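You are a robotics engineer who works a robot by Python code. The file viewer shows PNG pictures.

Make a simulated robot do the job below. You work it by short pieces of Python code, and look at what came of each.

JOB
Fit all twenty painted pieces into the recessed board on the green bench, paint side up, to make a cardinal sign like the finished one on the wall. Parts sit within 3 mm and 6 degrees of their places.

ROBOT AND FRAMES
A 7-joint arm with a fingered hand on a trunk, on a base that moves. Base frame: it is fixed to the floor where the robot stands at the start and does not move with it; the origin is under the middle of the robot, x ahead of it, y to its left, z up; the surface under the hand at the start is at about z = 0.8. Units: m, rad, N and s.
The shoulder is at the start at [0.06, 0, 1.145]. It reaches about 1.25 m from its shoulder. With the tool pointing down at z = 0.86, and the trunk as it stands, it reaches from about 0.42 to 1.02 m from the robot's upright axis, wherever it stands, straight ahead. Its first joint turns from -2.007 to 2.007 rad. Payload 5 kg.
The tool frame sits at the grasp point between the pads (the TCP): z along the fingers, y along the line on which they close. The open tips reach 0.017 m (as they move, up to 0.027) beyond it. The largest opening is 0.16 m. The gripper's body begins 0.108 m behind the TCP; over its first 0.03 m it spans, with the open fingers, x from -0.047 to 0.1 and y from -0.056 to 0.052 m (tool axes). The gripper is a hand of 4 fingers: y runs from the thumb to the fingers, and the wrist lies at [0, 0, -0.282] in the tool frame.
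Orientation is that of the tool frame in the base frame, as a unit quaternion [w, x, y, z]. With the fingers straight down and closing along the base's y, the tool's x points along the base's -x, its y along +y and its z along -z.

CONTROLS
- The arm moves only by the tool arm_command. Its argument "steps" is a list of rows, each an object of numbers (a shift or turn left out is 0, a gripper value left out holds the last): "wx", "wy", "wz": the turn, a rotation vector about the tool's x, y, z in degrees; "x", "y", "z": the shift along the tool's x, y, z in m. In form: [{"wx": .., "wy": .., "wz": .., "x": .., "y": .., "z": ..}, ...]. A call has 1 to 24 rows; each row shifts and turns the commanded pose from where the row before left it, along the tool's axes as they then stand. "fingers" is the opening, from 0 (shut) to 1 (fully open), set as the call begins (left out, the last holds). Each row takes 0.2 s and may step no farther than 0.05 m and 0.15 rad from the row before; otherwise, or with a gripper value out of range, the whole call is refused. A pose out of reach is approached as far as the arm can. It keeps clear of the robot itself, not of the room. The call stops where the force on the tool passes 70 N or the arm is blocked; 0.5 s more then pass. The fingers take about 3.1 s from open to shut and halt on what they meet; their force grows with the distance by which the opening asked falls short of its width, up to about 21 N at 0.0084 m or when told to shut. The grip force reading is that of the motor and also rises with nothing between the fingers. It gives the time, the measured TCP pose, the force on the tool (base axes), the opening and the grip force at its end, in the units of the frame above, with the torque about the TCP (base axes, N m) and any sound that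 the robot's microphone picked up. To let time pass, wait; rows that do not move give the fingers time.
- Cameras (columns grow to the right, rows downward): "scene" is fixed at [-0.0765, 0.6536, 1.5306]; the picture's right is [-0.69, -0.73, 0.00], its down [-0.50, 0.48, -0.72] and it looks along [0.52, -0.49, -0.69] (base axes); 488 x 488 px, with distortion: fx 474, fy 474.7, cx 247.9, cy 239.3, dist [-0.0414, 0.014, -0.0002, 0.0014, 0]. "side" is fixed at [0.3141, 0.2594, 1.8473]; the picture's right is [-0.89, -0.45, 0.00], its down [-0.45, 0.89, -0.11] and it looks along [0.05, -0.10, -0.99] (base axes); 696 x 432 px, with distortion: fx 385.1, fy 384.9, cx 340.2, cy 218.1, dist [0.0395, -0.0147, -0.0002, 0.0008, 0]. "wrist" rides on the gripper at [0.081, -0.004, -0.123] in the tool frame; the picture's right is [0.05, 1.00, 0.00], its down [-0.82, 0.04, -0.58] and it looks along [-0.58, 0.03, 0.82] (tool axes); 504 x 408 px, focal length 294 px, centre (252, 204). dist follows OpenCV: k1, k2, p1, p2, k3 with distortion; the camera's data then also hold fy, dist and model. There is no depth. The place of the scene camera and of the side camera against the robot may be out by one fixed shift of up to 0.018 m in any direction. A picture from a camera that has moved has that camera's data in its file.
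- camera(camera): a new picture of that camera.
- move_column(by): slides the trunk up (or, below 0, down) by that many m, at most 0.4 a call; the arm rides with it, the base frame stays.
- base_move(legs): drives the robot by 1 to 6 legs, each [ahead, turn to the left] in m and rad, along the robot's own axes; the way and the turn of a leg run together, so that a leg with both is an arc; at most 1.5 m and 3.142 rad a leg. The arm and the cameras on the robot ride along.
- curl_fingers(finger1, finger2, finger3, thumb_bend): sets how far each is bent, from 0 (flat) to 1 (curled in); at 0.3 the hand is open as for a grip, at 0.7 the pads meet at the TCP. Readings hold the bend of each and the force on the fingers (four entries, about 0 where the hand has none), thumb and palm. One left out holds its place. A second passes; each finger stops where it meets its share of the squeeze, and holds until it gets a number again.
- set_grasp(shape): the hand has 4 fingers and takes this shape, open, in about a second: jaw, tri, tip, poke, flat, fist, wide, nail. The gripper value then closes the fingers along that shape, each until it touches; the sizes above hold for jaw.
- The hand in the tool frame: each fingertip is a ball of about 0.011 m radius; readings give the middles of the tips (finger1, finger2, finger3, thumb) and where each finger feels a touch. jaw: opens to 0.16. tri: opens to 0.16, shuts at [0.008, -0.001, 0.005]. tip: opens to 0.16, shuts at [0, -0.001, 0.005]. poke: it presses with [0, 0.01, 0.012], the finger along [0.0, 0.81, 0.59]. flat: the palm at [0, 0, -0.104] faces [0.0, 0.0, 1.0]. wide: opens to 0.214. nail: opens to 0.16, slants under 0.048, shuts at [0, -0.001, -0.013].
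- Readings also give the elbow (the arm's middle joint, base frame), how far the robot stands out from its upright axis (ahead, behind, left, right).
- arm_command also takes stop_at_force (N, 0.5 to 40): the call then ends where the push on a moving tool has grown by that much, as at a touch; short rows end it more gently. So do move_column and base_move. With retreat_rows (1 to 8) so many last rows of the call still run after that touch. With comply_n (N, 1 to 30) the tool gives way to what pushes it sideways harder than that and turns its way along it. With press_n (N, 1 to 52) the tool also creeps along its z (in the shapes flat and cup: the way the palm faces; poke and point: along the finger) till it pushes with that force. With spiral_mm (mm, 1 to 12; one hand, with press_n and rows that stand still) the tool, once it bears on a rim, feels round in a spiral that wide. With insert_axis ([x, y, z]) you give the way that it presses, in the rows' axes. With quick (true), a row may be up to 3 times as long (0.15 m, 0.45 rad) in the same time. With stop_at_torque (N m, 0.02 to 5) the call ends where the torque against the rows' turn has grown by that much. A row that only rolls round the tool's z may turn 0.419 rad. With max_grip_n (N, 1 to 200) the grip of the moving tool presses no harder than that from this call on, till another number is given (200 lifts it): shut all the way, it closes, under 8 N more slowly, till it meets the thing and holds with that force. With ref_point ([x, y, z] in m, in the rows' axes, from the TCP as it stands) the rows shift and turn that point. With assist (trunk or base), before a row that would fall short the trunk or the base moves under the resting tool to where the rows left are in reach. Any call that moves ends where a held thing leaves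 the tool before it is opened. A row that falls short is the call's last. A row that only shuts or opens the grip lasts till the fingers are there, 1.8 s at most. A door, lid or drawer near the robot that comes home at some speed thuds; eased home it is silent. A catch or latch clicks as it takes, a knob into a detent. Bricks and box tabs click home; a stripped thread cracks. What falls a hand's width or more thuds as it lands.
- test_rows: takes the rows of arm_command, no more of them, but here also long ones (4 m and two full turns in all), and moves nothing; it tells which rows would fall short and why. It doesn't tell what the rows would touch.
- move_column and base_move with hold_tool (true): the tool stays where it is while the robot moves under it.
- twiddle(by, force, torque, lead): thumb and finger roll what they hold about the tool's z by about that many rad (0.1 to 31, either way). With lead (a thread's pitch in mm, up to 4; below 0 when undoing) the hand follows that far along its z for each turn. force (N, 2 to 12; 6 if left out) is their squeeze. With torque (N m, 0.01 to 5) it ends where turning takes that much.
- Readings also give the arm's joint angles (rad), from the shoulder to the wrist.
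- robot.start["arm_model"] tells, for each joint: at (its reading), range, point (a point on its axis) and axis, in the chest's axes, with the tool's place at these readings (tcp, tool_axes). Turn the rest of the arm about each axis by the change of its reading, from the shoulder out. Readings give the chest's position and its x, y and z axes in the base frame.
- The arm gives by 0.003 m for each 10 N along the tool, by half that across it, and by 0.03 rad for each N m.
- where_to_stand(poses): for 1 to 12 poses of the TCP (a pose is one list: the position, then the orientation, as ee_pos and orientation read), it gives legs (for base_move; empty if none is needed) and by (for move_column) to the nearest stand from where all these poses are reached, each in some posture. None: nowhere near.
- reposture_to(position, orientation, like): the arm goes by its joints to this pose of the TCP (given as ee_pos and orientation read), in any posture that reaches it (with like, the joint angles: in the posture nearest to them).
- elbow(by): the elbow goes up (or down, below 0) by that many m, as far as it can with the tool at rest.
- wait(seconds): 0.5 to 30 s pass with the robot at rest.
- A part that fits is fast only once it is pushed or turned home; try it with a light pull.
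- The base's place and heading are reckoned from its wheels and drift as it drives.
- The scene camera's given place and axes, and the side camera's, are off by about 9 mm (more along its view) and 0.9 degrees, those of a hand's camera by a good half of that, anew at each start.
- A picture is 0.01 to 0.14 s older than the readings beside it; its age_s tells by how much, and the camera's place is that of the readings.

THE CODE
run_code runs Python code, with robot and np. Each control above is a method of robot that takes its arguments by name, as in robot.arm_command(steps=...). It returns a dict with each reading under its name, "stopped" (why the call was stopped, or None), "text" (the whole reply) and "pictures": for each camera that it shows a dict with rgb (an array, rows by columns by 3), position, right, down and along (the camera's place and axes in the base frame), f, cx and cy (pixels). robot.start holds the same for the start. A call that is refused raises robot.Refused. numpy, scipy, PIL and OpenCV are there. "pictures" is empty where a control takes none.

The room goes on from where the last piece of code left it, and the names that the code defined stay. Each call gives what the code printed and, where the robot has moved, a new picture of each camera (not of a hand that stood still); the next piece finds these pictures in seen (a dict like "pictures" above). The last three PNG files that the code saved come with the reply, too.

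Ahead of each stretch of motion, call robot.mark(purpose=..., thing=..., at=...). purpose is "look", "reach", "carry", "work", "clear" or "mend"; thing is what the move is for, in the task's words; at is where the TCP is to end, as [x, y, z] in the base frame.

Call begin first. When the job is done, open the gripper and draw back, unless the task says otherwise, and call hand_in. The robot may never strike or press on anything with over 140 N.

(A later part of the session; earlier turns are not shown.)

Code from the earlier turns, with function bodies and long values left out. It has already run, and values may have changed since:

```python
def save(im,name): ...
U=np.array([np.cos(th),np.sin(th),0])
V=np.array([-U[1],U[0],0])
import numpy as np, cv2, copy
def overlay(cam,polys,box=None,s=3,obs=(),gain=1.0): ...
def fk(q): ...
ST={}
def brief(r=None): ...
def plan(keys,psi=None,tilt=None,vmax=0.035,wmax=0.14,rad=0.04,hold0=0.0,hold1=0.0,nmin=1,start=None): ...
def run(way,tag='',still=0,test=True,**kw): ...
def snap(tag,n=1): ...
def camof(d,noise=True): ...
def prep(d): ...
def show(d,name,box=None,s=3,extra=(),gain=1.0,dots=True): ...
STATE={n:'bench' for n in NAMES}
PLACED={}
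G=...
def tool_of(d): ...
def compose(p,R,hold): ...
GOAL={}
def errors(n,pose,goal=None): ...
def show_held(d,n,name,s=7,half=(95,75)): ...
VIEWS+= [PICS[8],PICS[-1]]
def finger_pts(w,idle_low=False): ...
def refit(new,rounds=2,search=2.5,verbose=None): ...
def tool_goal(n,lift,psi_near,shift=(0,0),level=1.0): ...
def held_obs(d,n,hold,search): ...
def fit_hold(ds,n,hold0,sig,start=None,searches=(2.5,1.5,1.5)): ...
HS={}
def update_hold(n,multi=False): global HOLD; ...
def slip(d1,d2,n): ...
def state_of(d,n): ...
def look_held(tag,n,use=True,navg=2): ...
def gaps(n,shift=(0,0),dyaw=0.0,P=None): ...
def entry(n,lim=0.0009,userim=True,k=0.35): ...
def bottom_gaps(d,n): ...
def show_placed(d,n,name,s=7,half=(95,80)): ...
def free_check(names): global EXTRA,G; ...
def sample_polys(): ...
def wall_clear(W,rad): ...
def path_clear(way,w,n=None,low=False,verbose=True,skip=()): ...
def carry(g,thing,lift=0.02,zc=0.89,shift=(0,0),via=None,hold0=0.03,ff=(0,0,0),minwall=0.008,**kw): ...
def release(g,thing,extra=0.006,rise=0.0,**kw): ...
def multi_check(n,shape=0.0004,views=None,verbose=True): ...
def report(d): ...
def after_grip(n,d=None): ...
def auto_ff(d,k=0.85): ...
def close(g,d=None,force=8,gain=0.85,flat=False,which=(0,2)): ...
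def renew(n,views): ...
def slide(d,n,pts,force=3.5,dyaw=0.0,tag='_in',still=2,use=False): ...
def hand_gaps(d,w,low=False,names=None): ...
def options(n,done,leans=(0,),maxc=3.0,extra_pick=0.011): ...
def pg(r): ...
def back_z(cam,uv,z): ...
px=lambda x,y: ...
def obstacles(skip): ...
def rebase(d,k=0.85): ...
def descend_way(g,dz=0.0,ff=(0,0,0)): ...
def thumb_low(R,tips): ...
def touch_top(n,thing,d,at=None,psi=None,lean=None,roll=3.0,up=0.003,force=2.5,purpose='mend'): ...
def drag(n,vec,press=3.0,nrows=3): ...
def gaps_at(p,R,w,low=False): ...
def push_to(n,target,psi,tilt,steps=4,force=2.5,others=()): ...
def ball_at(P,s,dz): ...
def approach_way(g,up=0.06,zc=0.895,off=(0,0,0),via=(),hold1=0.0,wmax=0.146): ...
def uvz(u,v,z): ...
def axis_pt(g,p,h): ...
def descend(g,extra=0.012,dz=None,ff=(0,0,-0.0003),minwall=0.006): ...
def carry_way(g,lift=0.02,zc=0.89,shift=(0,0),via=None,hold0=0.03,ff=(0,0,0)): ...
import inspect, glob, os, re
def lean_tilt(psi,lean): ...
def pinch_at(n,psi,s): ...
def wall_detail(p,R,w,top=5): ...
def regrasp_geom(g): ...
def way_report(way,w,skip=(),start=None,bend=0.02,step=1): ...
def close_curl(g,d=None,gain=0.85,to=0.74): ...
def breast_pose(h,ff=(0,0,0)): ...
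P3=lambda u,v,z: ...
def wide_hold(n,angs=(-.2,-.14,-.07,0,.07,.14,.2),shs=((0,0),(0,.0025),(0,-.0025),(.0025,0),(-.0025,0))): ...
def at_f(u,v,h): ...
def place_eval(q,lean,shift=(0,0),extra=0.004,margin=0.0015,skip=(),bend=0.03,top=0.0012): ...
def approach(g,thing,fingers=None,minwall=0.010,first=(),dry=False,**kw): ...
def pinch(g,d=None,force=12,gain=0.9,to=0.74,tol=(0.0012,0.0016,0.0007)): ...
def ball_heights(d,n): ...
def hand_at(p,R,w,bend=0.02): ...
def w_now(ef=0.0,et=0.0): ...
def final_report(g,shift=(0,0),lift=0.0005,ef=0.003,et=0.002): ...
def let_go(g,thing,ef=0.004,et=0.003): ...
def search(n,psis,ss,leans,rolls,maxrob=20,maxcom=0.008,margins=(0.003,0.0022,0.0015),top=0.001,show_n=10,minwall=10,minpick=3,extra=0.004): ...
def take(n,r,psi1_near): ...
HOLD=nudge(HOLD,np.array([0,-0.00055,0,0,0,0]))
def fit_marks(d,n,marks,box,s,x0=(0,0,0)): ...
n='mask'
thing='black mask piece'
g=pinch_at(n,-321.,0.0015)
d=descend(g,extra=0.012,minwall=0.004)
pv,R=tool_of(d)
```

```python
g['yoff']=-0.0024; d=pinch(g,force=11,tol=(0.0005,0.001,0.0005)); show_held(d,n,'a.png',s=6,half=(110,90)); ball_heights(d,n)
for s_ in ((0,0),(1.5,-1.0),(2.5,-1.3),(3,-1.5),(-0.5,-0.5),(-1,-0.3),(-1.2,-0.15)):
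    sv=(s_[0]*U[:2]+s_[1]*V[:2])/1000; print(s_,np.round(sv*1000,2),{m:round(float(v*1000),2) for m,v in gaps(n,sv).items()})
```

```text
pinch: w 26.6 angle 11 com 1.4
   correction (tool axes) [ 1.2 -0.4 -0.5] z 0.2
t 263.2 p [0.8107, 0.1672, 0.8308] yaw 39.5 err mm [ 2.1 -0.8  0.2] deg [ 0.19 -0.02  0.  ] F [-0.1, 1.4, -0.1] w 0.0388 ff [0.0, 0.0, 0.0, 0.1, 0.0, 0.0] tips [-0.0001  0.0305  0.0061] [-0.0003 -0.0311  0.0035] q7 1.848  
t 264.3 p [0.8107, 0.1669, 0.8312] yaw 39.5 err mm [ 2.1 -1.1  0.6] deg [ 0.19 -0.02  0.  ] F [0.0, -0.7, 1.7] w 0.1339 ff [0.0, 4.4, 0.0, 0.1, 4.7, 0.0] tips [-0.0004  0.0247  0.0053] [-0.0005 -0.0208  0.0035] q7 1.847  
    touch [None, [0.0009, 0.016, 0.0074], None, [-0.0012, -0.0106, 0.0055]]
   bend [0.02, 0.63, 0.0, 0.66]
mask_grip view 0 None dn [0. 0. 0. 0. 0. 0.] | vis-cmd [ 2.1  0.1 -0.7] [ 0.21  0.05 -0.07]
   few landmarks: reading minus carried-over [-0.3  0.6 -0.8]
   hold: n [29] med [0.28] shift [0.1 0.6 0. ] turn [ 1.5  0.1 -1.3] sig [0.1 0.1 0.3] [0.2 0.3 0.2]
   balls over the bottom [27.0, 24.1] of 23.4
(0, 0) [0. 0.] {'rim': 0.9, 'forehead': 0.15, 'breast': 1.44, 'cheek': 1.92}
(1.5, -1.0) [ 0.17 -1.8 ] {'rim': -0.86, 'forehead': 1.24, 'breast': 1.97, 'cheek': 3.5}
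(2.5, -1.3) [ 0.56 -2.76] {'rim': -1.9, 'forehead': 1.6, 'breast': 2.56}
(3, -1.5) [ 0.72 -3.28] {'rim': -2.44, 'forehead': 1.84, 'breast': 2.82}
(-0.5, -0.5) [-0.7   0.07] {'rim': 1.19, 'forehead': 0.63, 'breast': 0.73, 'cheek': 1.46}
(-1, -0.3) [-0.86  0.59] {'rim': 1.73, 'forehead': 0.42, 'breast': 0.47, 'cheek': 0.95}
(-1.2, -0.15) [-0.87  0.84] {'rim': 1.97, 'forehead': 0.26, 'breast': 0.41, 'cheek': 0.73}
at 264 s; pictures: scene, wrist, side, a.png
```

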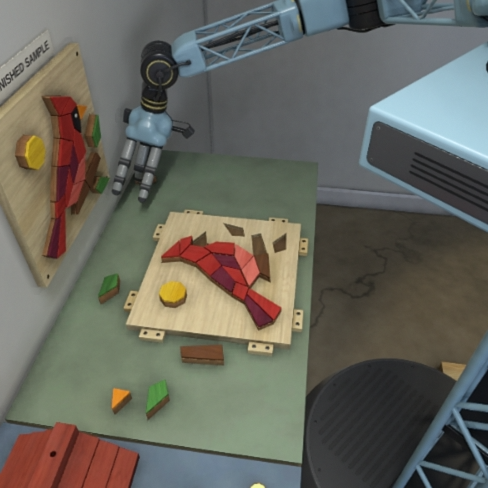

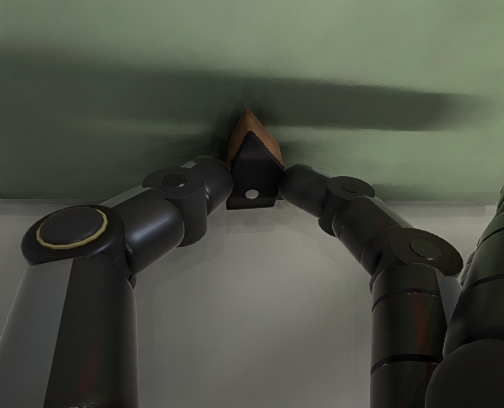

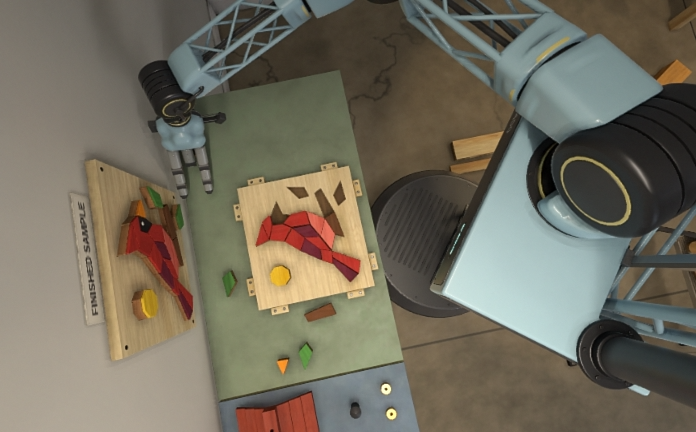

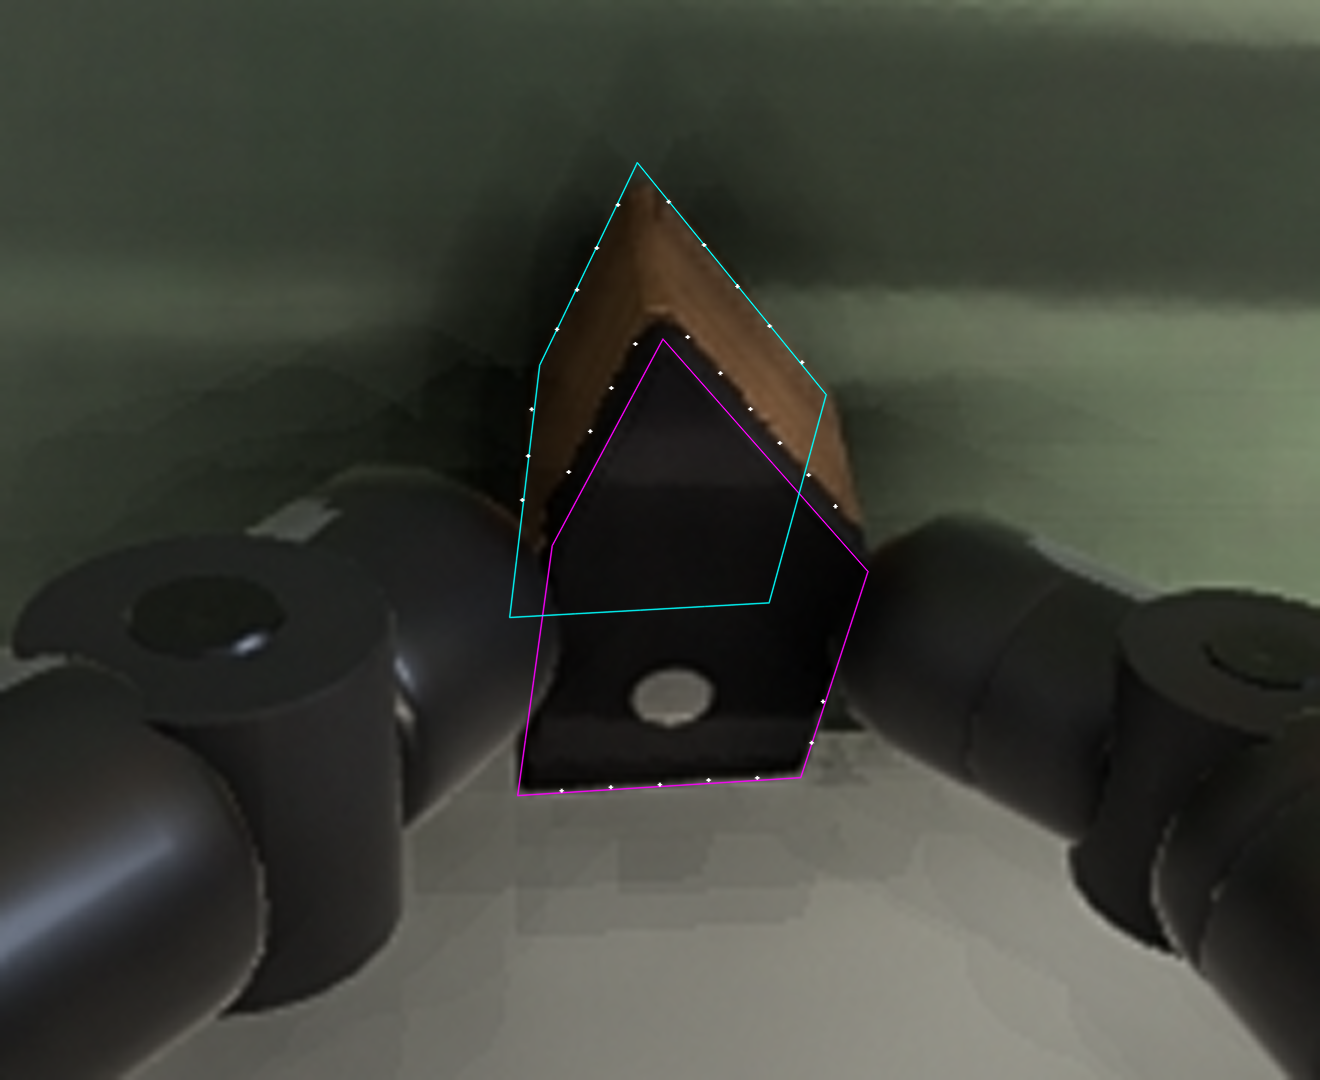

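```python
sh=(2.5*U[:2]-1.4*V[:2])/1000; pgoal,_,_=tool_goal(n,0.011,g['psi1'],(0,0)); robot.mark(purpose='carry',thing=thing,at=[float(v) for v in pgoal])
g['prof']=((0,0.004,0.012,0.03,0.06),(0,0.001,0.004,0.012,0.02)); c0=ST['cp'].copy()
r=run([(axis_pt(g,c0,h),ST['psi'],ST['tilt']) for h in (0.004,0.011)],n+' lift'); brief()
d=snap(n+'_lift',2); prep(d); d['held']=compose(*tool_of(d),HOLD); slip(None,d,n); d['hobs']=held_obs(d,n,HOLD,1.5); show_held(d,n,'a.png',s=6,half=(110,90))
```

```text
t 265.1 p [0.809, 0.1618, 0.8393] yaw 39.4 err mm [ 4.8 -1.7 -2. ] deg [ 0.1  -0.05 -0.12] F [-0.1, 0.1, 0.2] w 0.134 ff [0.0, 4.4, 0.1, 0.0, 4.6, 0.0] tips [-0.0004  0.0247  0.0053] [ 0.0005 -0.0206  0.0055] q7 1.855  
    touch [None, [0.0013, 0.016, 0.0074], None, [-0.0008, -0.0115, 0.0059]]
   last picture alone: n [16] med [0.29] shift [ 0.14 -0.01  0.01] turn [ 0.1  0.2 -0.1]
at 265 s; pictures: scene, wrist, side, a.png
```

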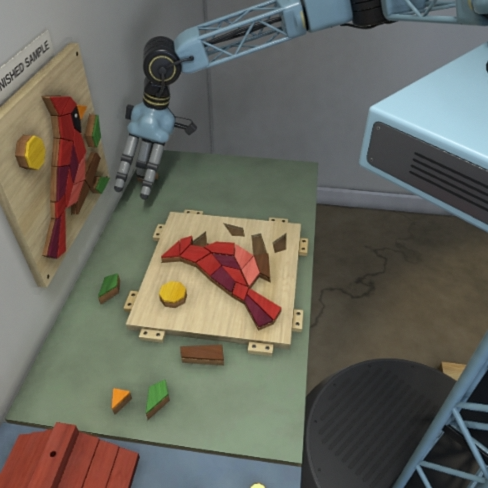

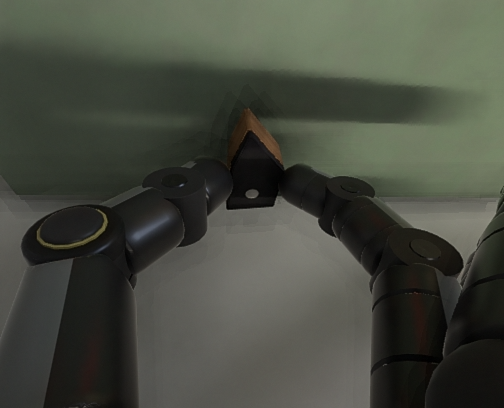

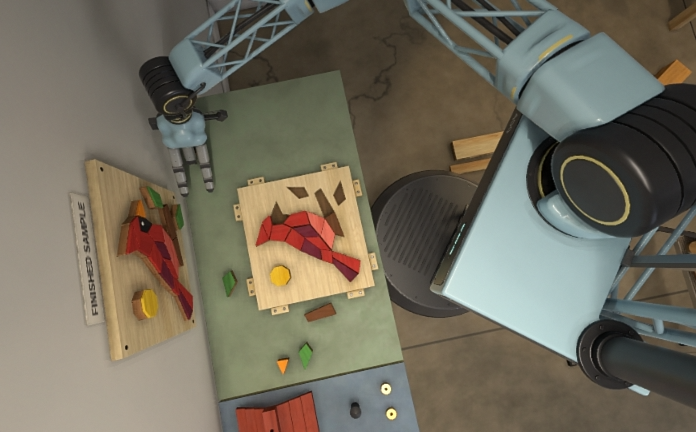

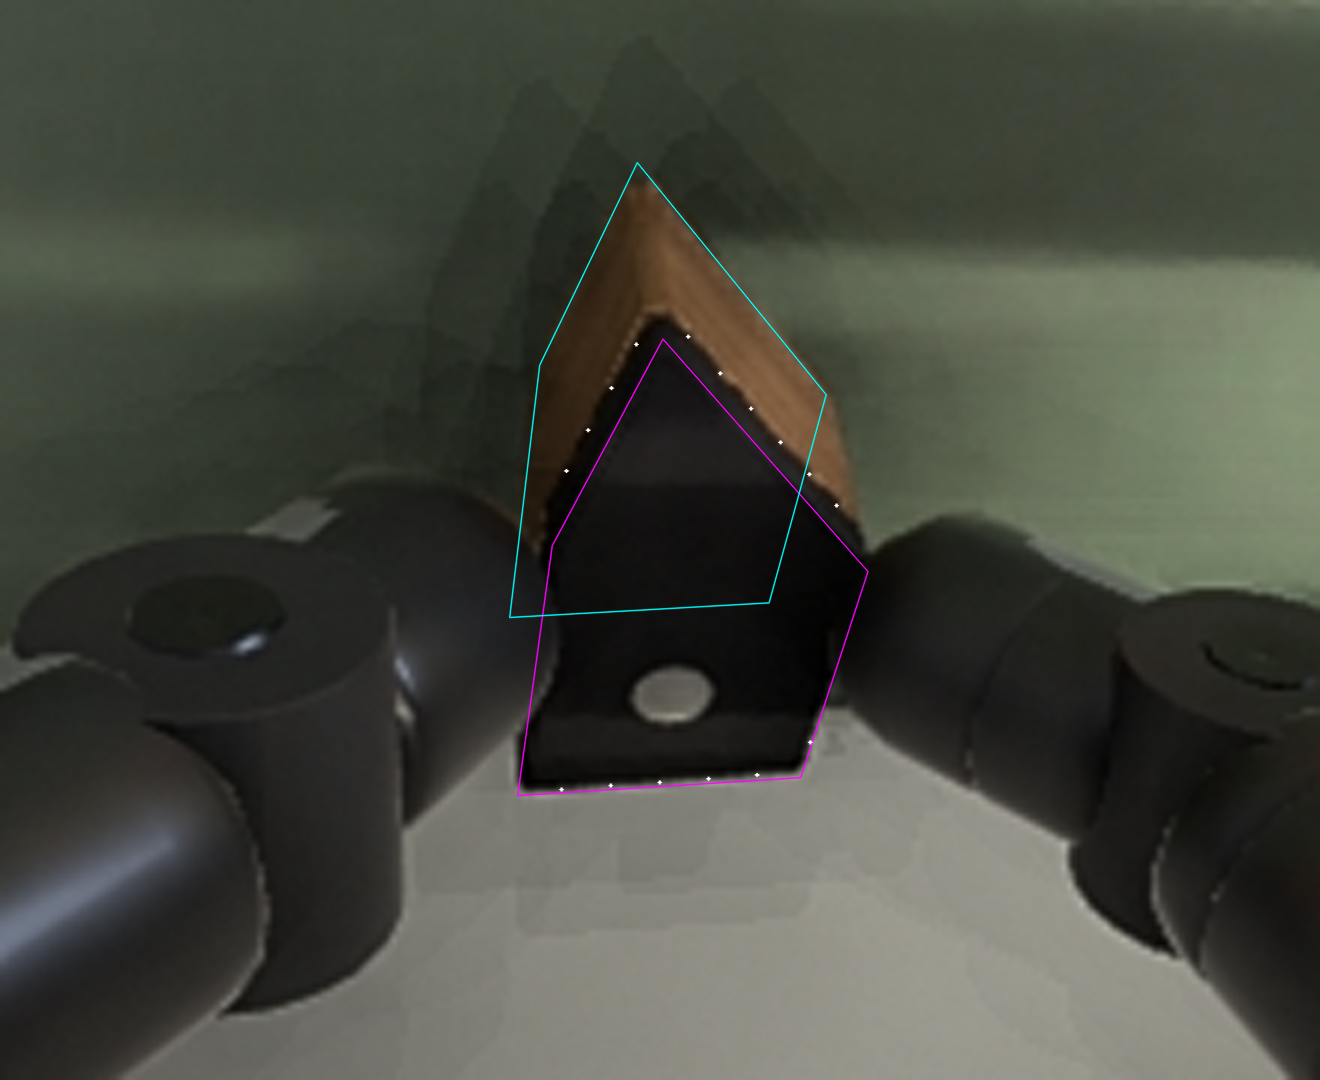

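```python
p,psi,tilt=tool_goal(n,0.029,g['psi1'],sh); cp=ST['cp']
way=plan([cp-0.03*V-0.012*U+[0,0,0.038],[p[0],p[1],0.886],p+[0,0,0.004]],psi=psi,tilt=tilt,vmax=0.033,hold0=0.03,hold1=0.015,rad=0.025)+[(p+[0,0,0.001],psi,tilt),(p,psi,tilt)]
o=path_clear(way,g['w'],n); assert min(min(a[1],a[2]) for a in o)>0.005
r=run(way,n+' carry',still=1); brief(); d=look_held(n+'_hover',n); L=refit([d],rounds=1); update_hold(n); state_of(d,n); bottom_gaps(d,n); ball_heights(d,n); show_held(d,n,'a.png',s=6,half=(110,90))
```

```text
path of 13 rows, opening 27: fingers-wall 17 (row 1), body-wall 27 (row 1), things 21.5 (cheek, row 13)
t 268.0 p [0.5154, 0.2203, 0.8682] yaw 40.2 err mm [ 1.1 -0.7 -1.7] deg [ 0.08 -0.22 -0.02] F [-0.2, 0.7, -0.3] w 0.1339 ff [0.0, 4.2, 0.0, 0.0, 4.5, 0.0] tips [-0.0004  0.0247  0.0053] [ 0.0005 -0.0206  0.0055] q7 2.473  
    touch [None, [0.0011, 0.0164, 0.008], None, [-0.0007, -0.0115, 0.0056]]
mask_hover view 137 0.75 dn [ 0.  -0.5  0.2  0.6  0.7  2.6] | vis-cmd [ 1.5 -1.  -1.8] [0.18 0.05 0.  ]
   last picture alone: n [19] med [0.14] shift [ 0.18  0.12 -0.01] turn [ 0.1  0.4 -0.8]
   hold: n [29, 19] med [0.33, 0.75] shift [ 0.2  0.6 -0.2] turn [ 1.7  0.3 -1.6] sig [0.1 0.1 0.3] [0.2 0.2 0.2]
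   OFF mm [ 1.8 -4. ] yaw 0.21 tilt [-0.  0.] height 27.4 | view sig [0.09 0.1  0.05]
he [ 0.0004  0.0035  0.0036  0.0028  0.0042 -0.0015] [0.0001 0.0001 0.0002 0.0003 0.0004 0.0004]
zt [0.801] zb [0.8173] dep [0.0059] tp [0.0046] bias [0.1493]
mask_hover [ 0.1 -0.5  0.1  0.7  0.3  2.6] 138 0.42
gaps [0.0007] [0.0001] worst shape [(1.3, 'breast'), (1.3, 'wingR'), (1.5, 'bird'), (1.6, 'cheek')]
   hold: n [29, 19] med [0.35, 0.75] shift [ 0.2  0.6 -0.2] turn [ 1.7  0.2 -1.6] sig [0.1 0.1 0.3] [0.2 0.2 0.2]
   OFF mm [ 1.79 -3.99] yaw 0.19 tilt [-0.  0.] height 27.4 | view sig [0.09 0.1  0.05]
   gaps of the bottom {'rim': -3.53, 'forehead': 1.5}
   balls over the bottom [26.9, 21.7] of 23.4
at 268 s; pictures: scene, wrist, side, a.png
```

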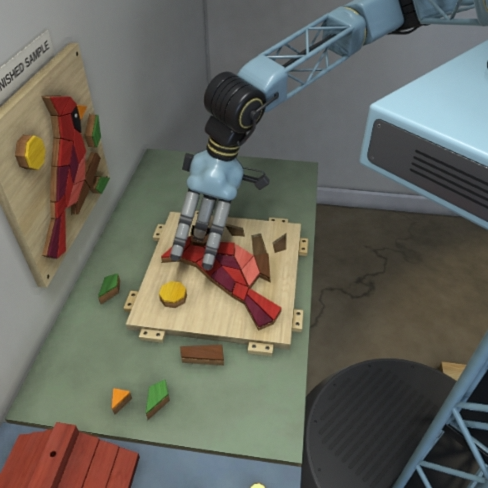

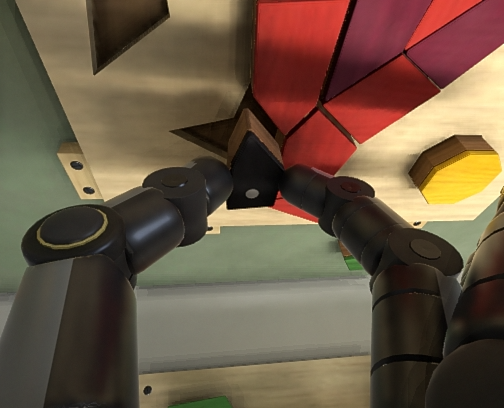

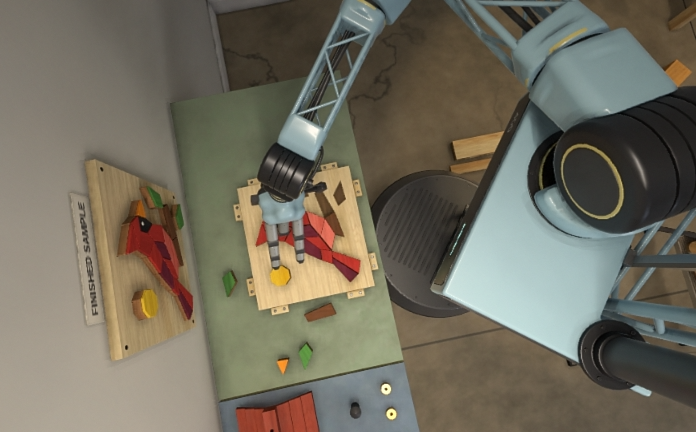

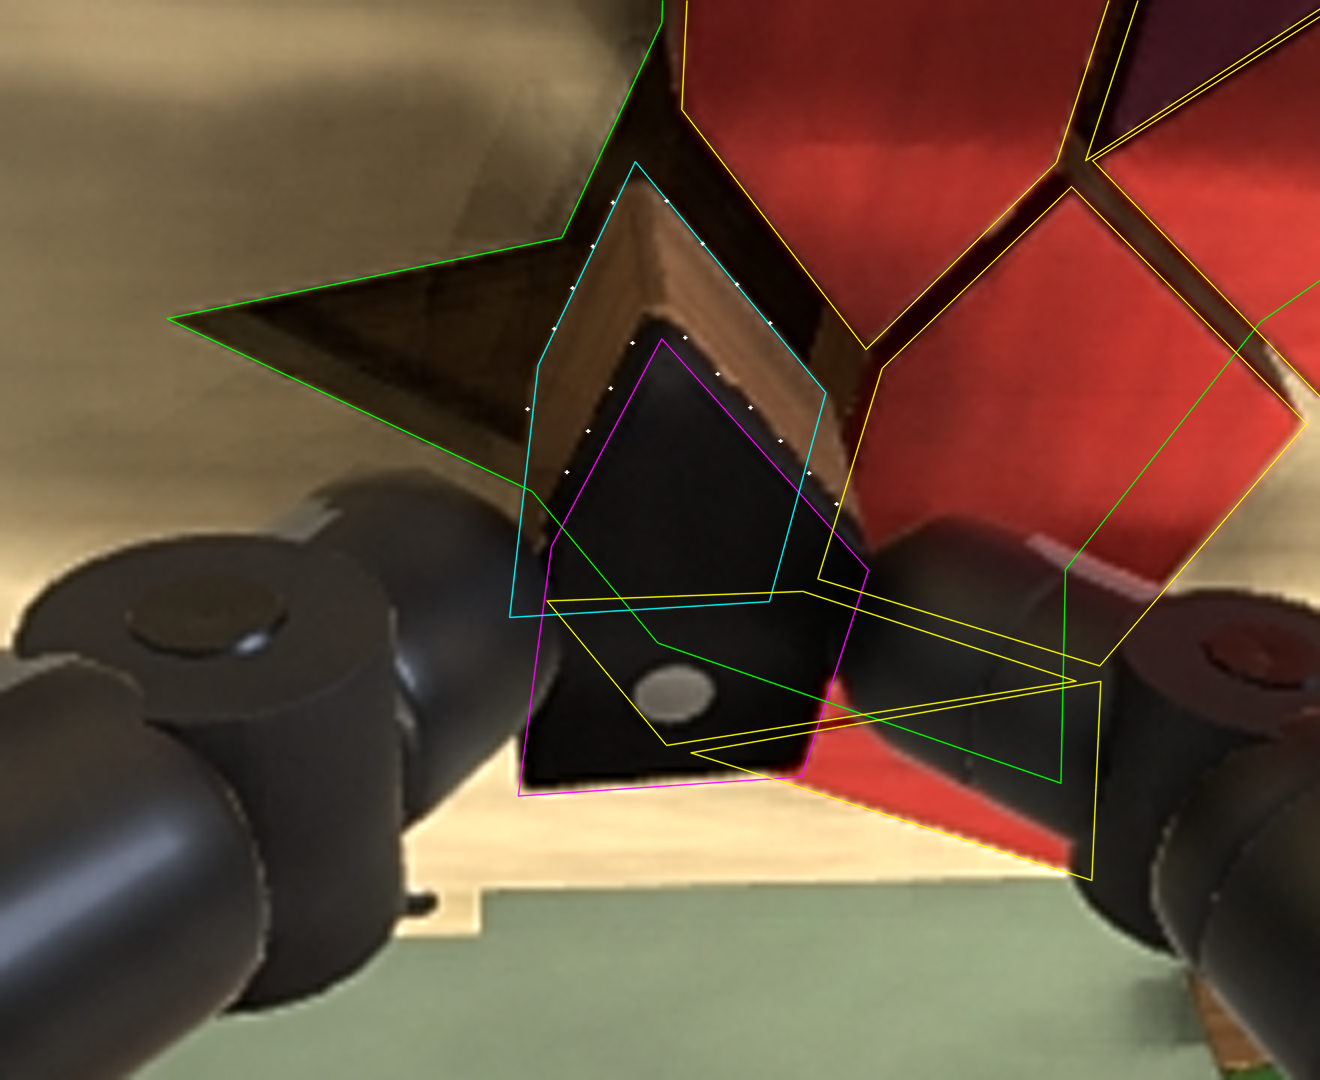

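```python
HS['views']=[d]; update_hold(n); state_of(d,n)
uv2=lambda a,b:tuple((a*U[:2]+b*V[:2]))
d=slide(d,n,[uv2(3.3,-1.7)+(25.5,),uv2(3.0,-1.7)+(21,),uv2(2.4,-1.4)+(16,),uv2(2.0,-1.2)+(13.2,)],force=2.5,still=1,tag='_near',use=False); show_held(d,n,'a.png',s=6,half=(110,90))
e_=errors(n,d['held'])[0]; print('u,v off',round(float(e_@U[:2]),2),round(float(e_@V[:2]),2))
```

```text
hold: n [19] med [0.13] shift [ 0.3  0.7 -0.1] turn [ 1.6  0.7 -2.2] sig [0.2 0.1 0.5] [0.3 0.4 0.3]
   OFF mm [ 1.6 -4. ] yaw 0.89 tilt [-0.3  0.2] height 27.3 | view sig [0.09 0.1  0.05]
t 269.2 p [0.5149, 0.2227, 0.8525] yaw 39.4 err mm [ 2.  -0.  -3.3] deg [ 0.14 -0.13  0.04] F [-0.6, -0.3, -0.2] w 0.1339 ff [0.1, 4.3, 0.0, 0.0, 4.5, 0.0] tips [-0.0004  0.0247  0.0053] [ 0.0005 -0.0206  0.0055] q7 2.512  
    touch [None, [0.0009, 0.0163, 0.0079], None, [-0.001, -0.0106, 0.0053]]
   mean force None
mask_near view 125 0.58 dn [-0.1 -0.3  0.  -0.4  1.1  0.4] | vis-cmd [ 1.9 -0.5 -1.8] [0.24 0.01 0.12]
   last picture alone: n [12] med [0.39] shift [-0.03 -0.12 -0.02] turn [0.1 0.3 0.4]
   OFF mm [ 0.79 -1.74] yaw 0.13 tilt [-0.3  0.2] height 13.2 | view sig [0.11 0.08 0.04]
   gaps of the bottom {'rim': -1.06, 'forehead': 0.71, 'breast': 2.59, 'cheek': 3.78}
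   tips over the board (finger, thumb) [22.5, 15.4]
u,v off 1.85 -0.48
at 269 s; pictures: scene, wrist, side, a.png
```

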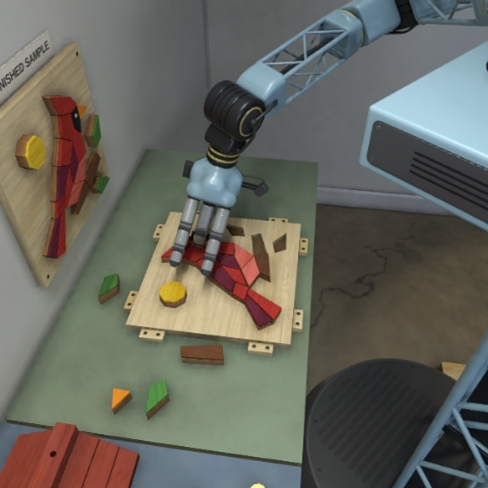

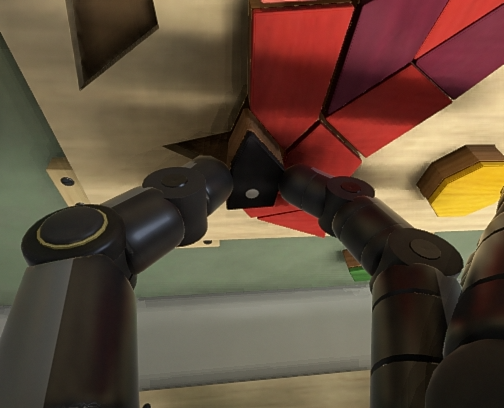

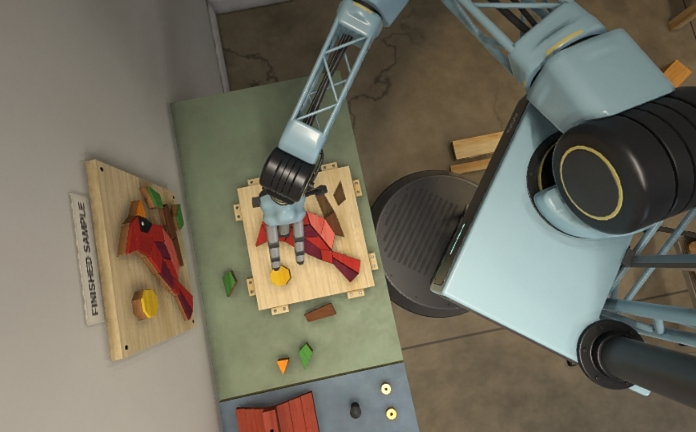

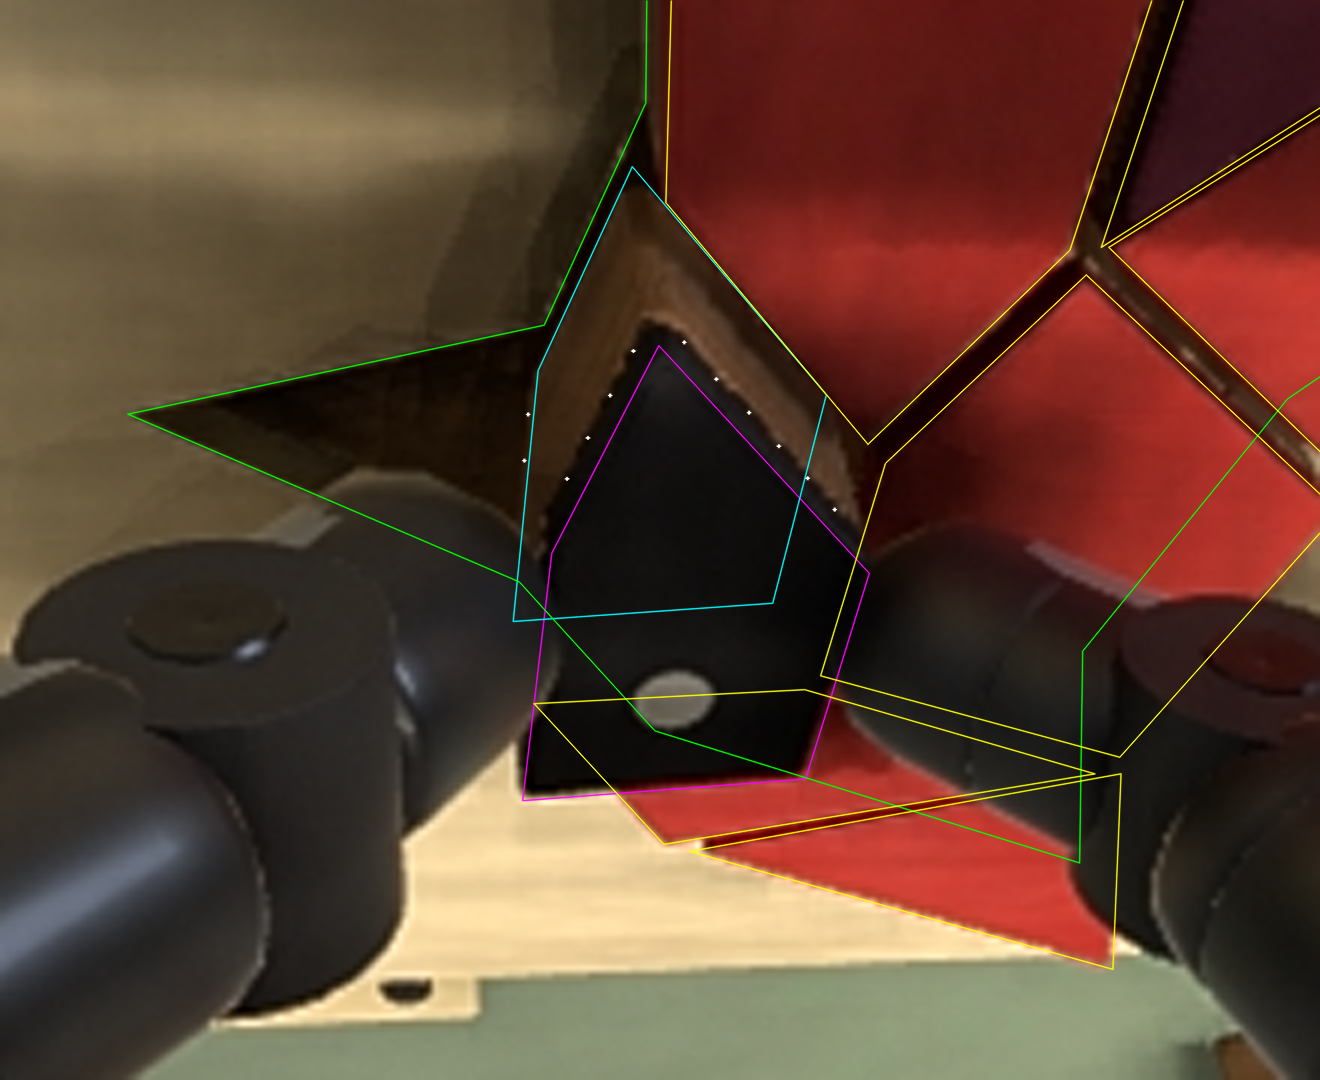

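```python
d=slide(d,n,[uv2(0.0,-0.45)+(12.3,),uv2(-1.05,-0.3)+(11.5,)],force=2.5,still=1,tag='_in',use=False,dyaw=0.2); show_held(d,n,'a.png',s=6,half=(110,90))
e_=errors(n,d['held'])[0]; print('u,v off',round(float(e_@U[:2]),2),round(float(e_@V[:2]),2))
p,R=tool_of(d); print('finger middle over cheek',round(float(((p+R@np.array([0,0.0247,0.006]))[2]-PLACED['cheek'][2])*1000),1))
```

```text
t 270.0 p [0.5123, 0.2252, 0.8528] yaw 39.4 err mm [ 1.   0.1 -1.3] deg [ 0.14 -0.13 -0.03] F [-0.2, -0.9, 0.4] w 0.1339 ff [0.0, 4.1, 0.0, 0.0, 4.6, 0.0] tips [-0.0004  0.0247  0.0053] [ 0.0005 -0.0206  0.0055] q7 2.517  
    touch [None, [0.0015, 0.0162, 0.0084], None, [-0.0007, -0.0108, 0.0062]]
   mean force None
mask_in view 118 0.6 dn [-0.3  0.3  0.5 -0.   1.5  1.8] | vis-cmd [ 1.9 -0.  -1.3] [ 0.2  -0.02 -0.01]
   last picture alone: n [15] med [0.22] shift [ 0.03 -0.21 -0.02] turn [0.2 0.3 0.6]
   OFF mm [-0.93  1.09] yaw 0.08 tilt [-0.3  0.2] height 12.0 | view sig [0.11 0.08 0.04]
   gaps of the bottom {'rim': 2.2, 'forehead': 0.12, 'breast': 0.33, 'cheek': 0.48}
   tips over the board (finger, thumb) [21.3, 14.2]
u,v off -1.44 -0.04
finger middle over cheek 15.9
at 270 s; pictures: scene, wrist, side, a.png
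```

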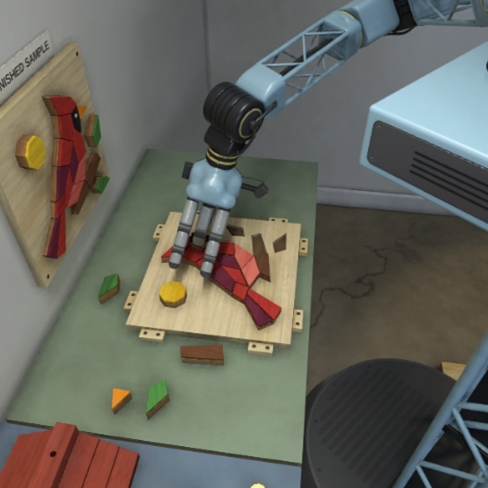

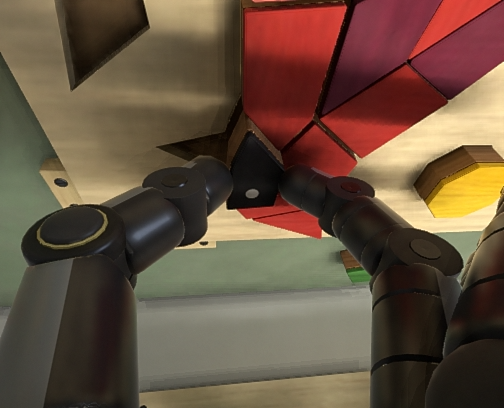

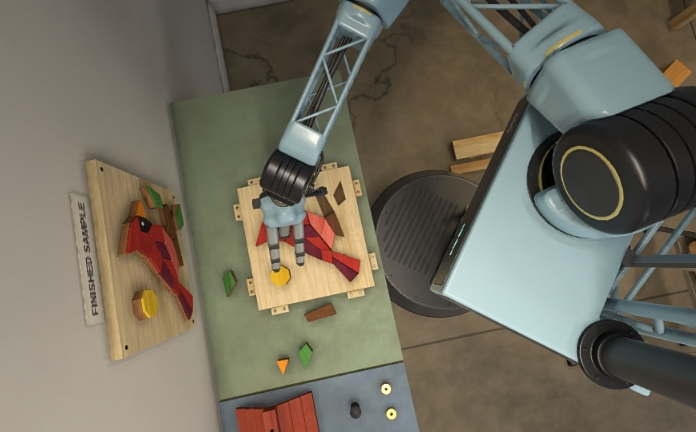

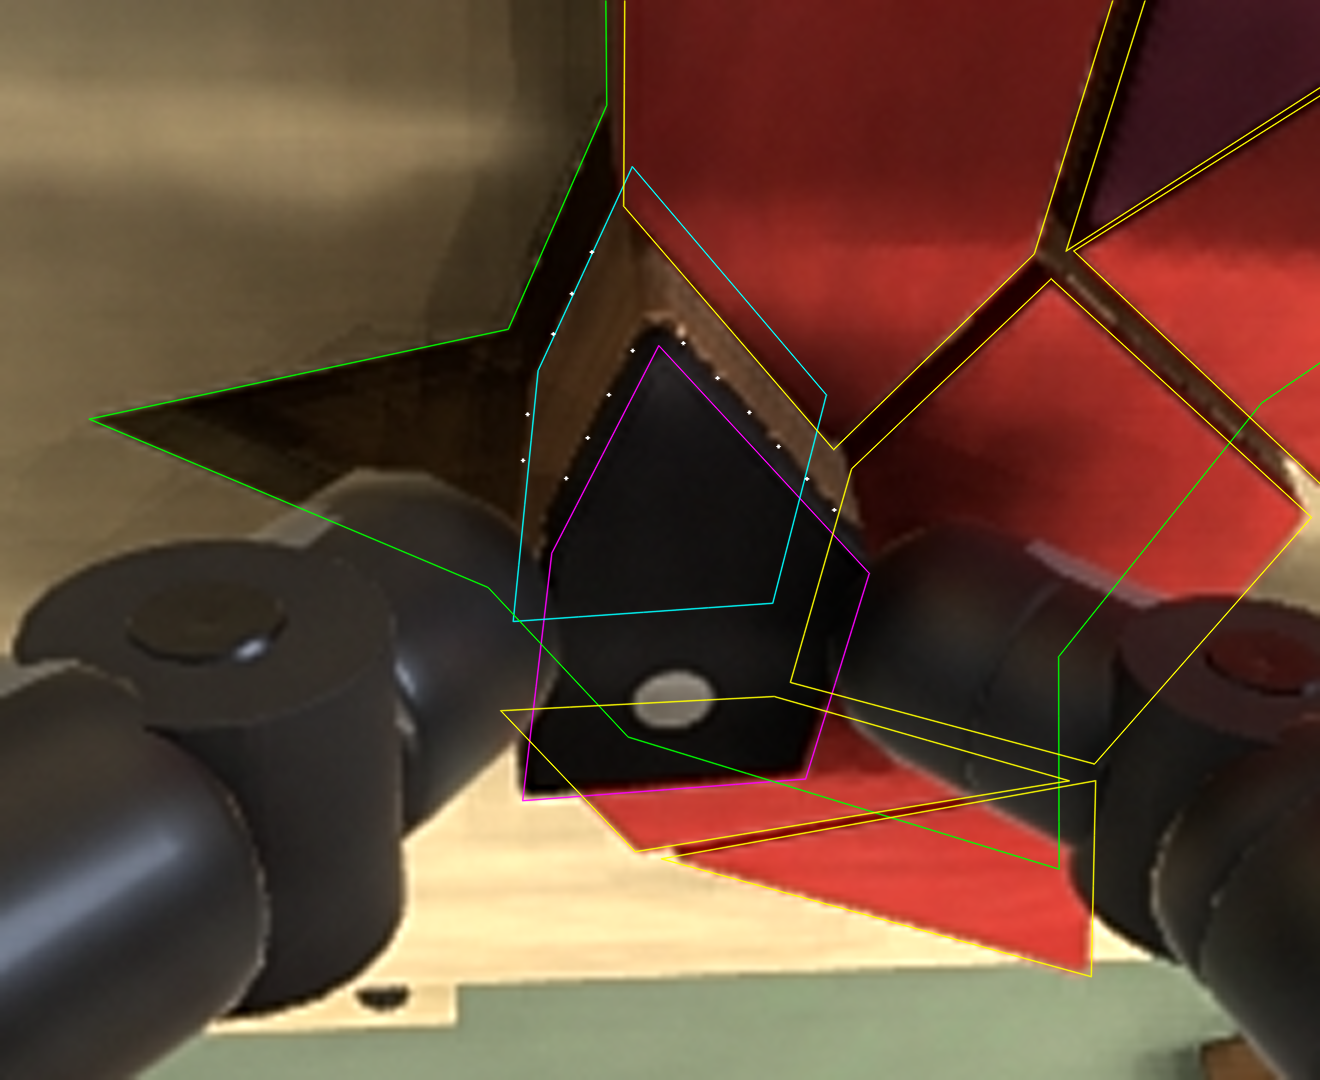

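```python
d=let_go(g,thing,ef=0.003,et=0.0); show_placed(d,n,'a.png',s=6,half=(110,90))
```

```text
bends asked 0.614 0.661
t 271.3 p [0.5125, 0.2249, 0.8531] yaw 39.4 err mm [ 1.2 -0.2 -1. ] deg [ 0.14 -0.13 -0.03] F [0.4, -2.2, 0.4] w 0.1338 ff [0.0, 0.1, 0.1, 0.0, 1.9, 0.1] tips [-0.0001  0.0293  0.0063] [ 0.0005 -0.0206  0.0055] q7 2.517  
    touch [None, None, None, [0.0004, -0.0105, 0.0069]]
   bend [0.02, 0.61, 0.0, 0.67]
mask_free view 118 0.62 dn [-0.4  0.4  0.4  0.4  1.3  1.7] | vis-cmd [ 2.1 -0.3 -1.1] [ 0.16 -0.03 -0.  ]
   free fit: n 5 med 0.22 off [ 2.07 -0.4 ] yaw 0.98 tilt [-0.3  0.1] height 0.9 sig [0.7 1.5 1.4] [2.1 2.2 1.1]
   flat fit: n 4 med 0.38 off [ 2.34 -0.44] yaw 1.18 sig [0.38 1.97]
   gaps {'rim': -0.89, 'forehead': -1.1, 'breast': 3.76, 'cheek': 3.24}
at 271 s; pictures: scene, wrist, side, a.png
```

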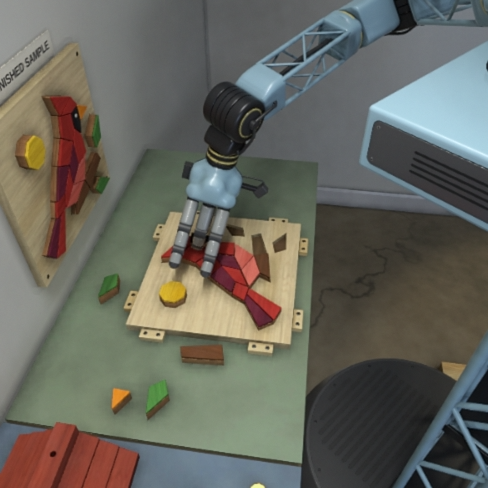

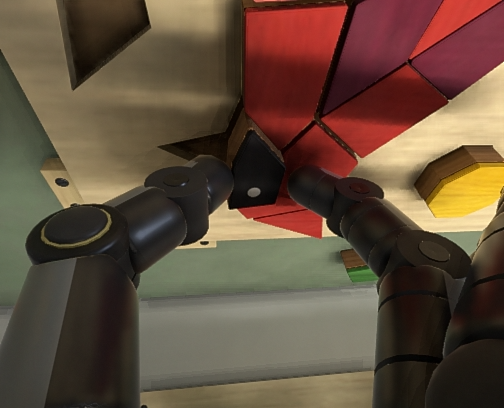

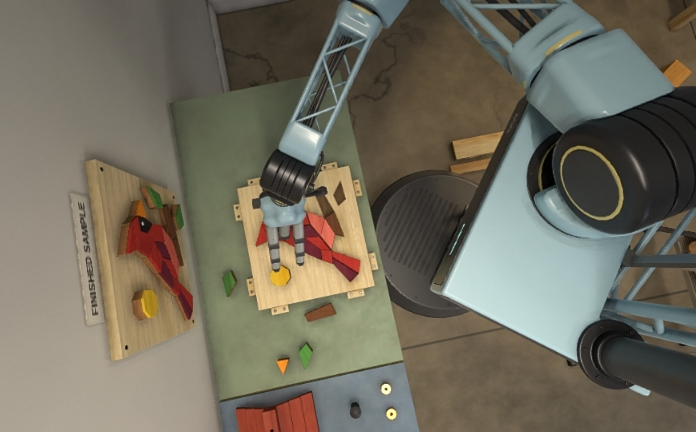

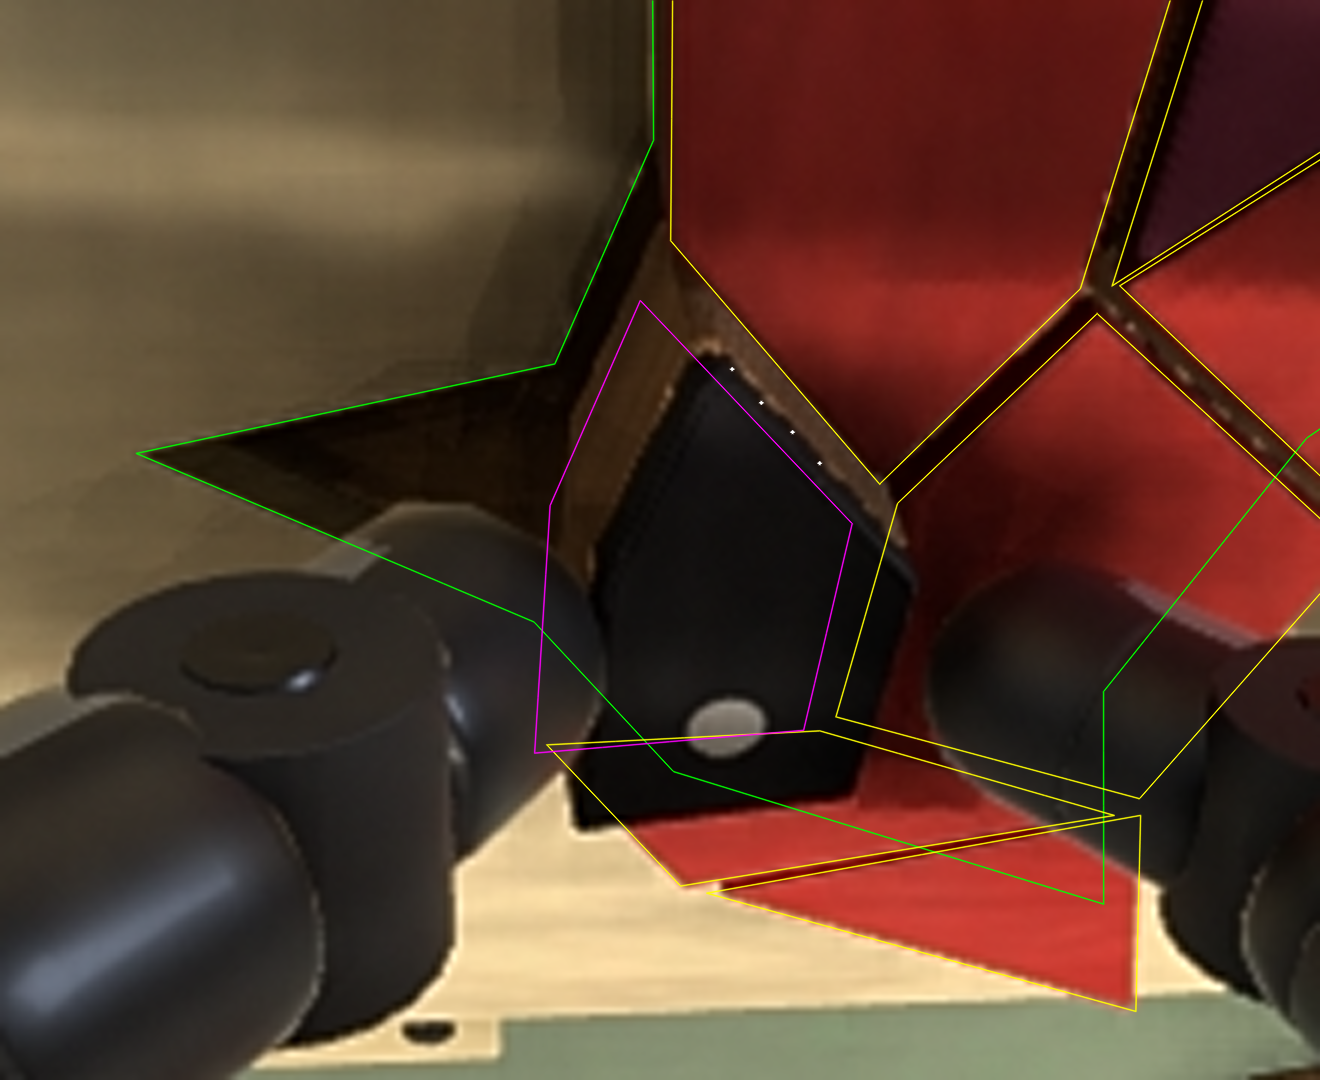

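```python
STATE[n]='hand'; d['state'][n]='hand'; d['held']=compose(*tool_of(d),HOLD); sg=[.003,.003,.002,.1,.06,.08]
c=[fit_hold([d],n,HOLD,sg,np.array([0,dy,dz,ax,0,az]),(3,2,1.5,1.5)) for dy in (0,.001) for dz in (0,.001) for ax in (-.07,0,.07) for az in (-.04,0,.04)]
c.sort(key=lambda a:-a[2]['score'])
for b in c[:5]: print(b[2]['n'],b[2]['med'],np.round(b[2]['x'][:3]*1000,1),np.round(np.degrees(b[2]['x'][3:]),1),round(b[2]['score'],1),np.round(b[2]['sig'][:3]*1000,1),np.round(np.degrees(b[2]['sig'][3:]),1))
H2=c[0][0]; d['held']=compose(*tool_of(d),H2); d['hobs']=c[0][1][0]; state_of(d,n); bottom_gaps(d,n); show_held(d,n,'a.png',s=8,half=(70,70))
cam=camof(d); cc=cam.proj(d['held'][:3]-[0,0,0.01]); save(overlay(cam,[],(cc[0]-70,cc[1]-70,cc[0]+70,cc[1]+70),8,[],gain=2.6),'b.png')
```

```text
[16] [0.51] [0.2 1.  0.3] [ 3.9 -1.7 -1.3] 13.6 [0.7 0.1 1.9] [0.6 1.1 0.3]
[15] [0.4] [ 0.5  0.8 -0.1] [ 3.4 -0.4 -0.5] 13.5 [0.7 0.2 1.9] [0.7 1.3 0.5]
[15] [0.4] [ 0.5  0.8 -0.1] [ 3.4 -0.4 -0.5] 13.5 [0.7 0.2 1.9] [0.7 1.3 0.5]
[15] [0.4] [ 0.5  0.8 -0.1] [ 3.4 -0.4 -0.5] 13.5 [0.7 0.2 1.9] [0.7 1.3 0.5]
[15] [0.4] [ 0.5  0.8 -0.1] [ 3.4 -0.4 -0.5] 13.5 [0.7 0.2 1.9] [0.7 1.3 0.5]
   OFF mm [0.13 0.59] yaw 0.21 tilt [-2.5 -3.8] height 12.1 | view sig [0.11 0.08 0.04]
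   gaps of the bottom {'rim': 1.31, 'forehead': -0.37, 'breast': 1.51, 'cheek': 1.47}
at 271 s; pictures: a.png, b.png
```

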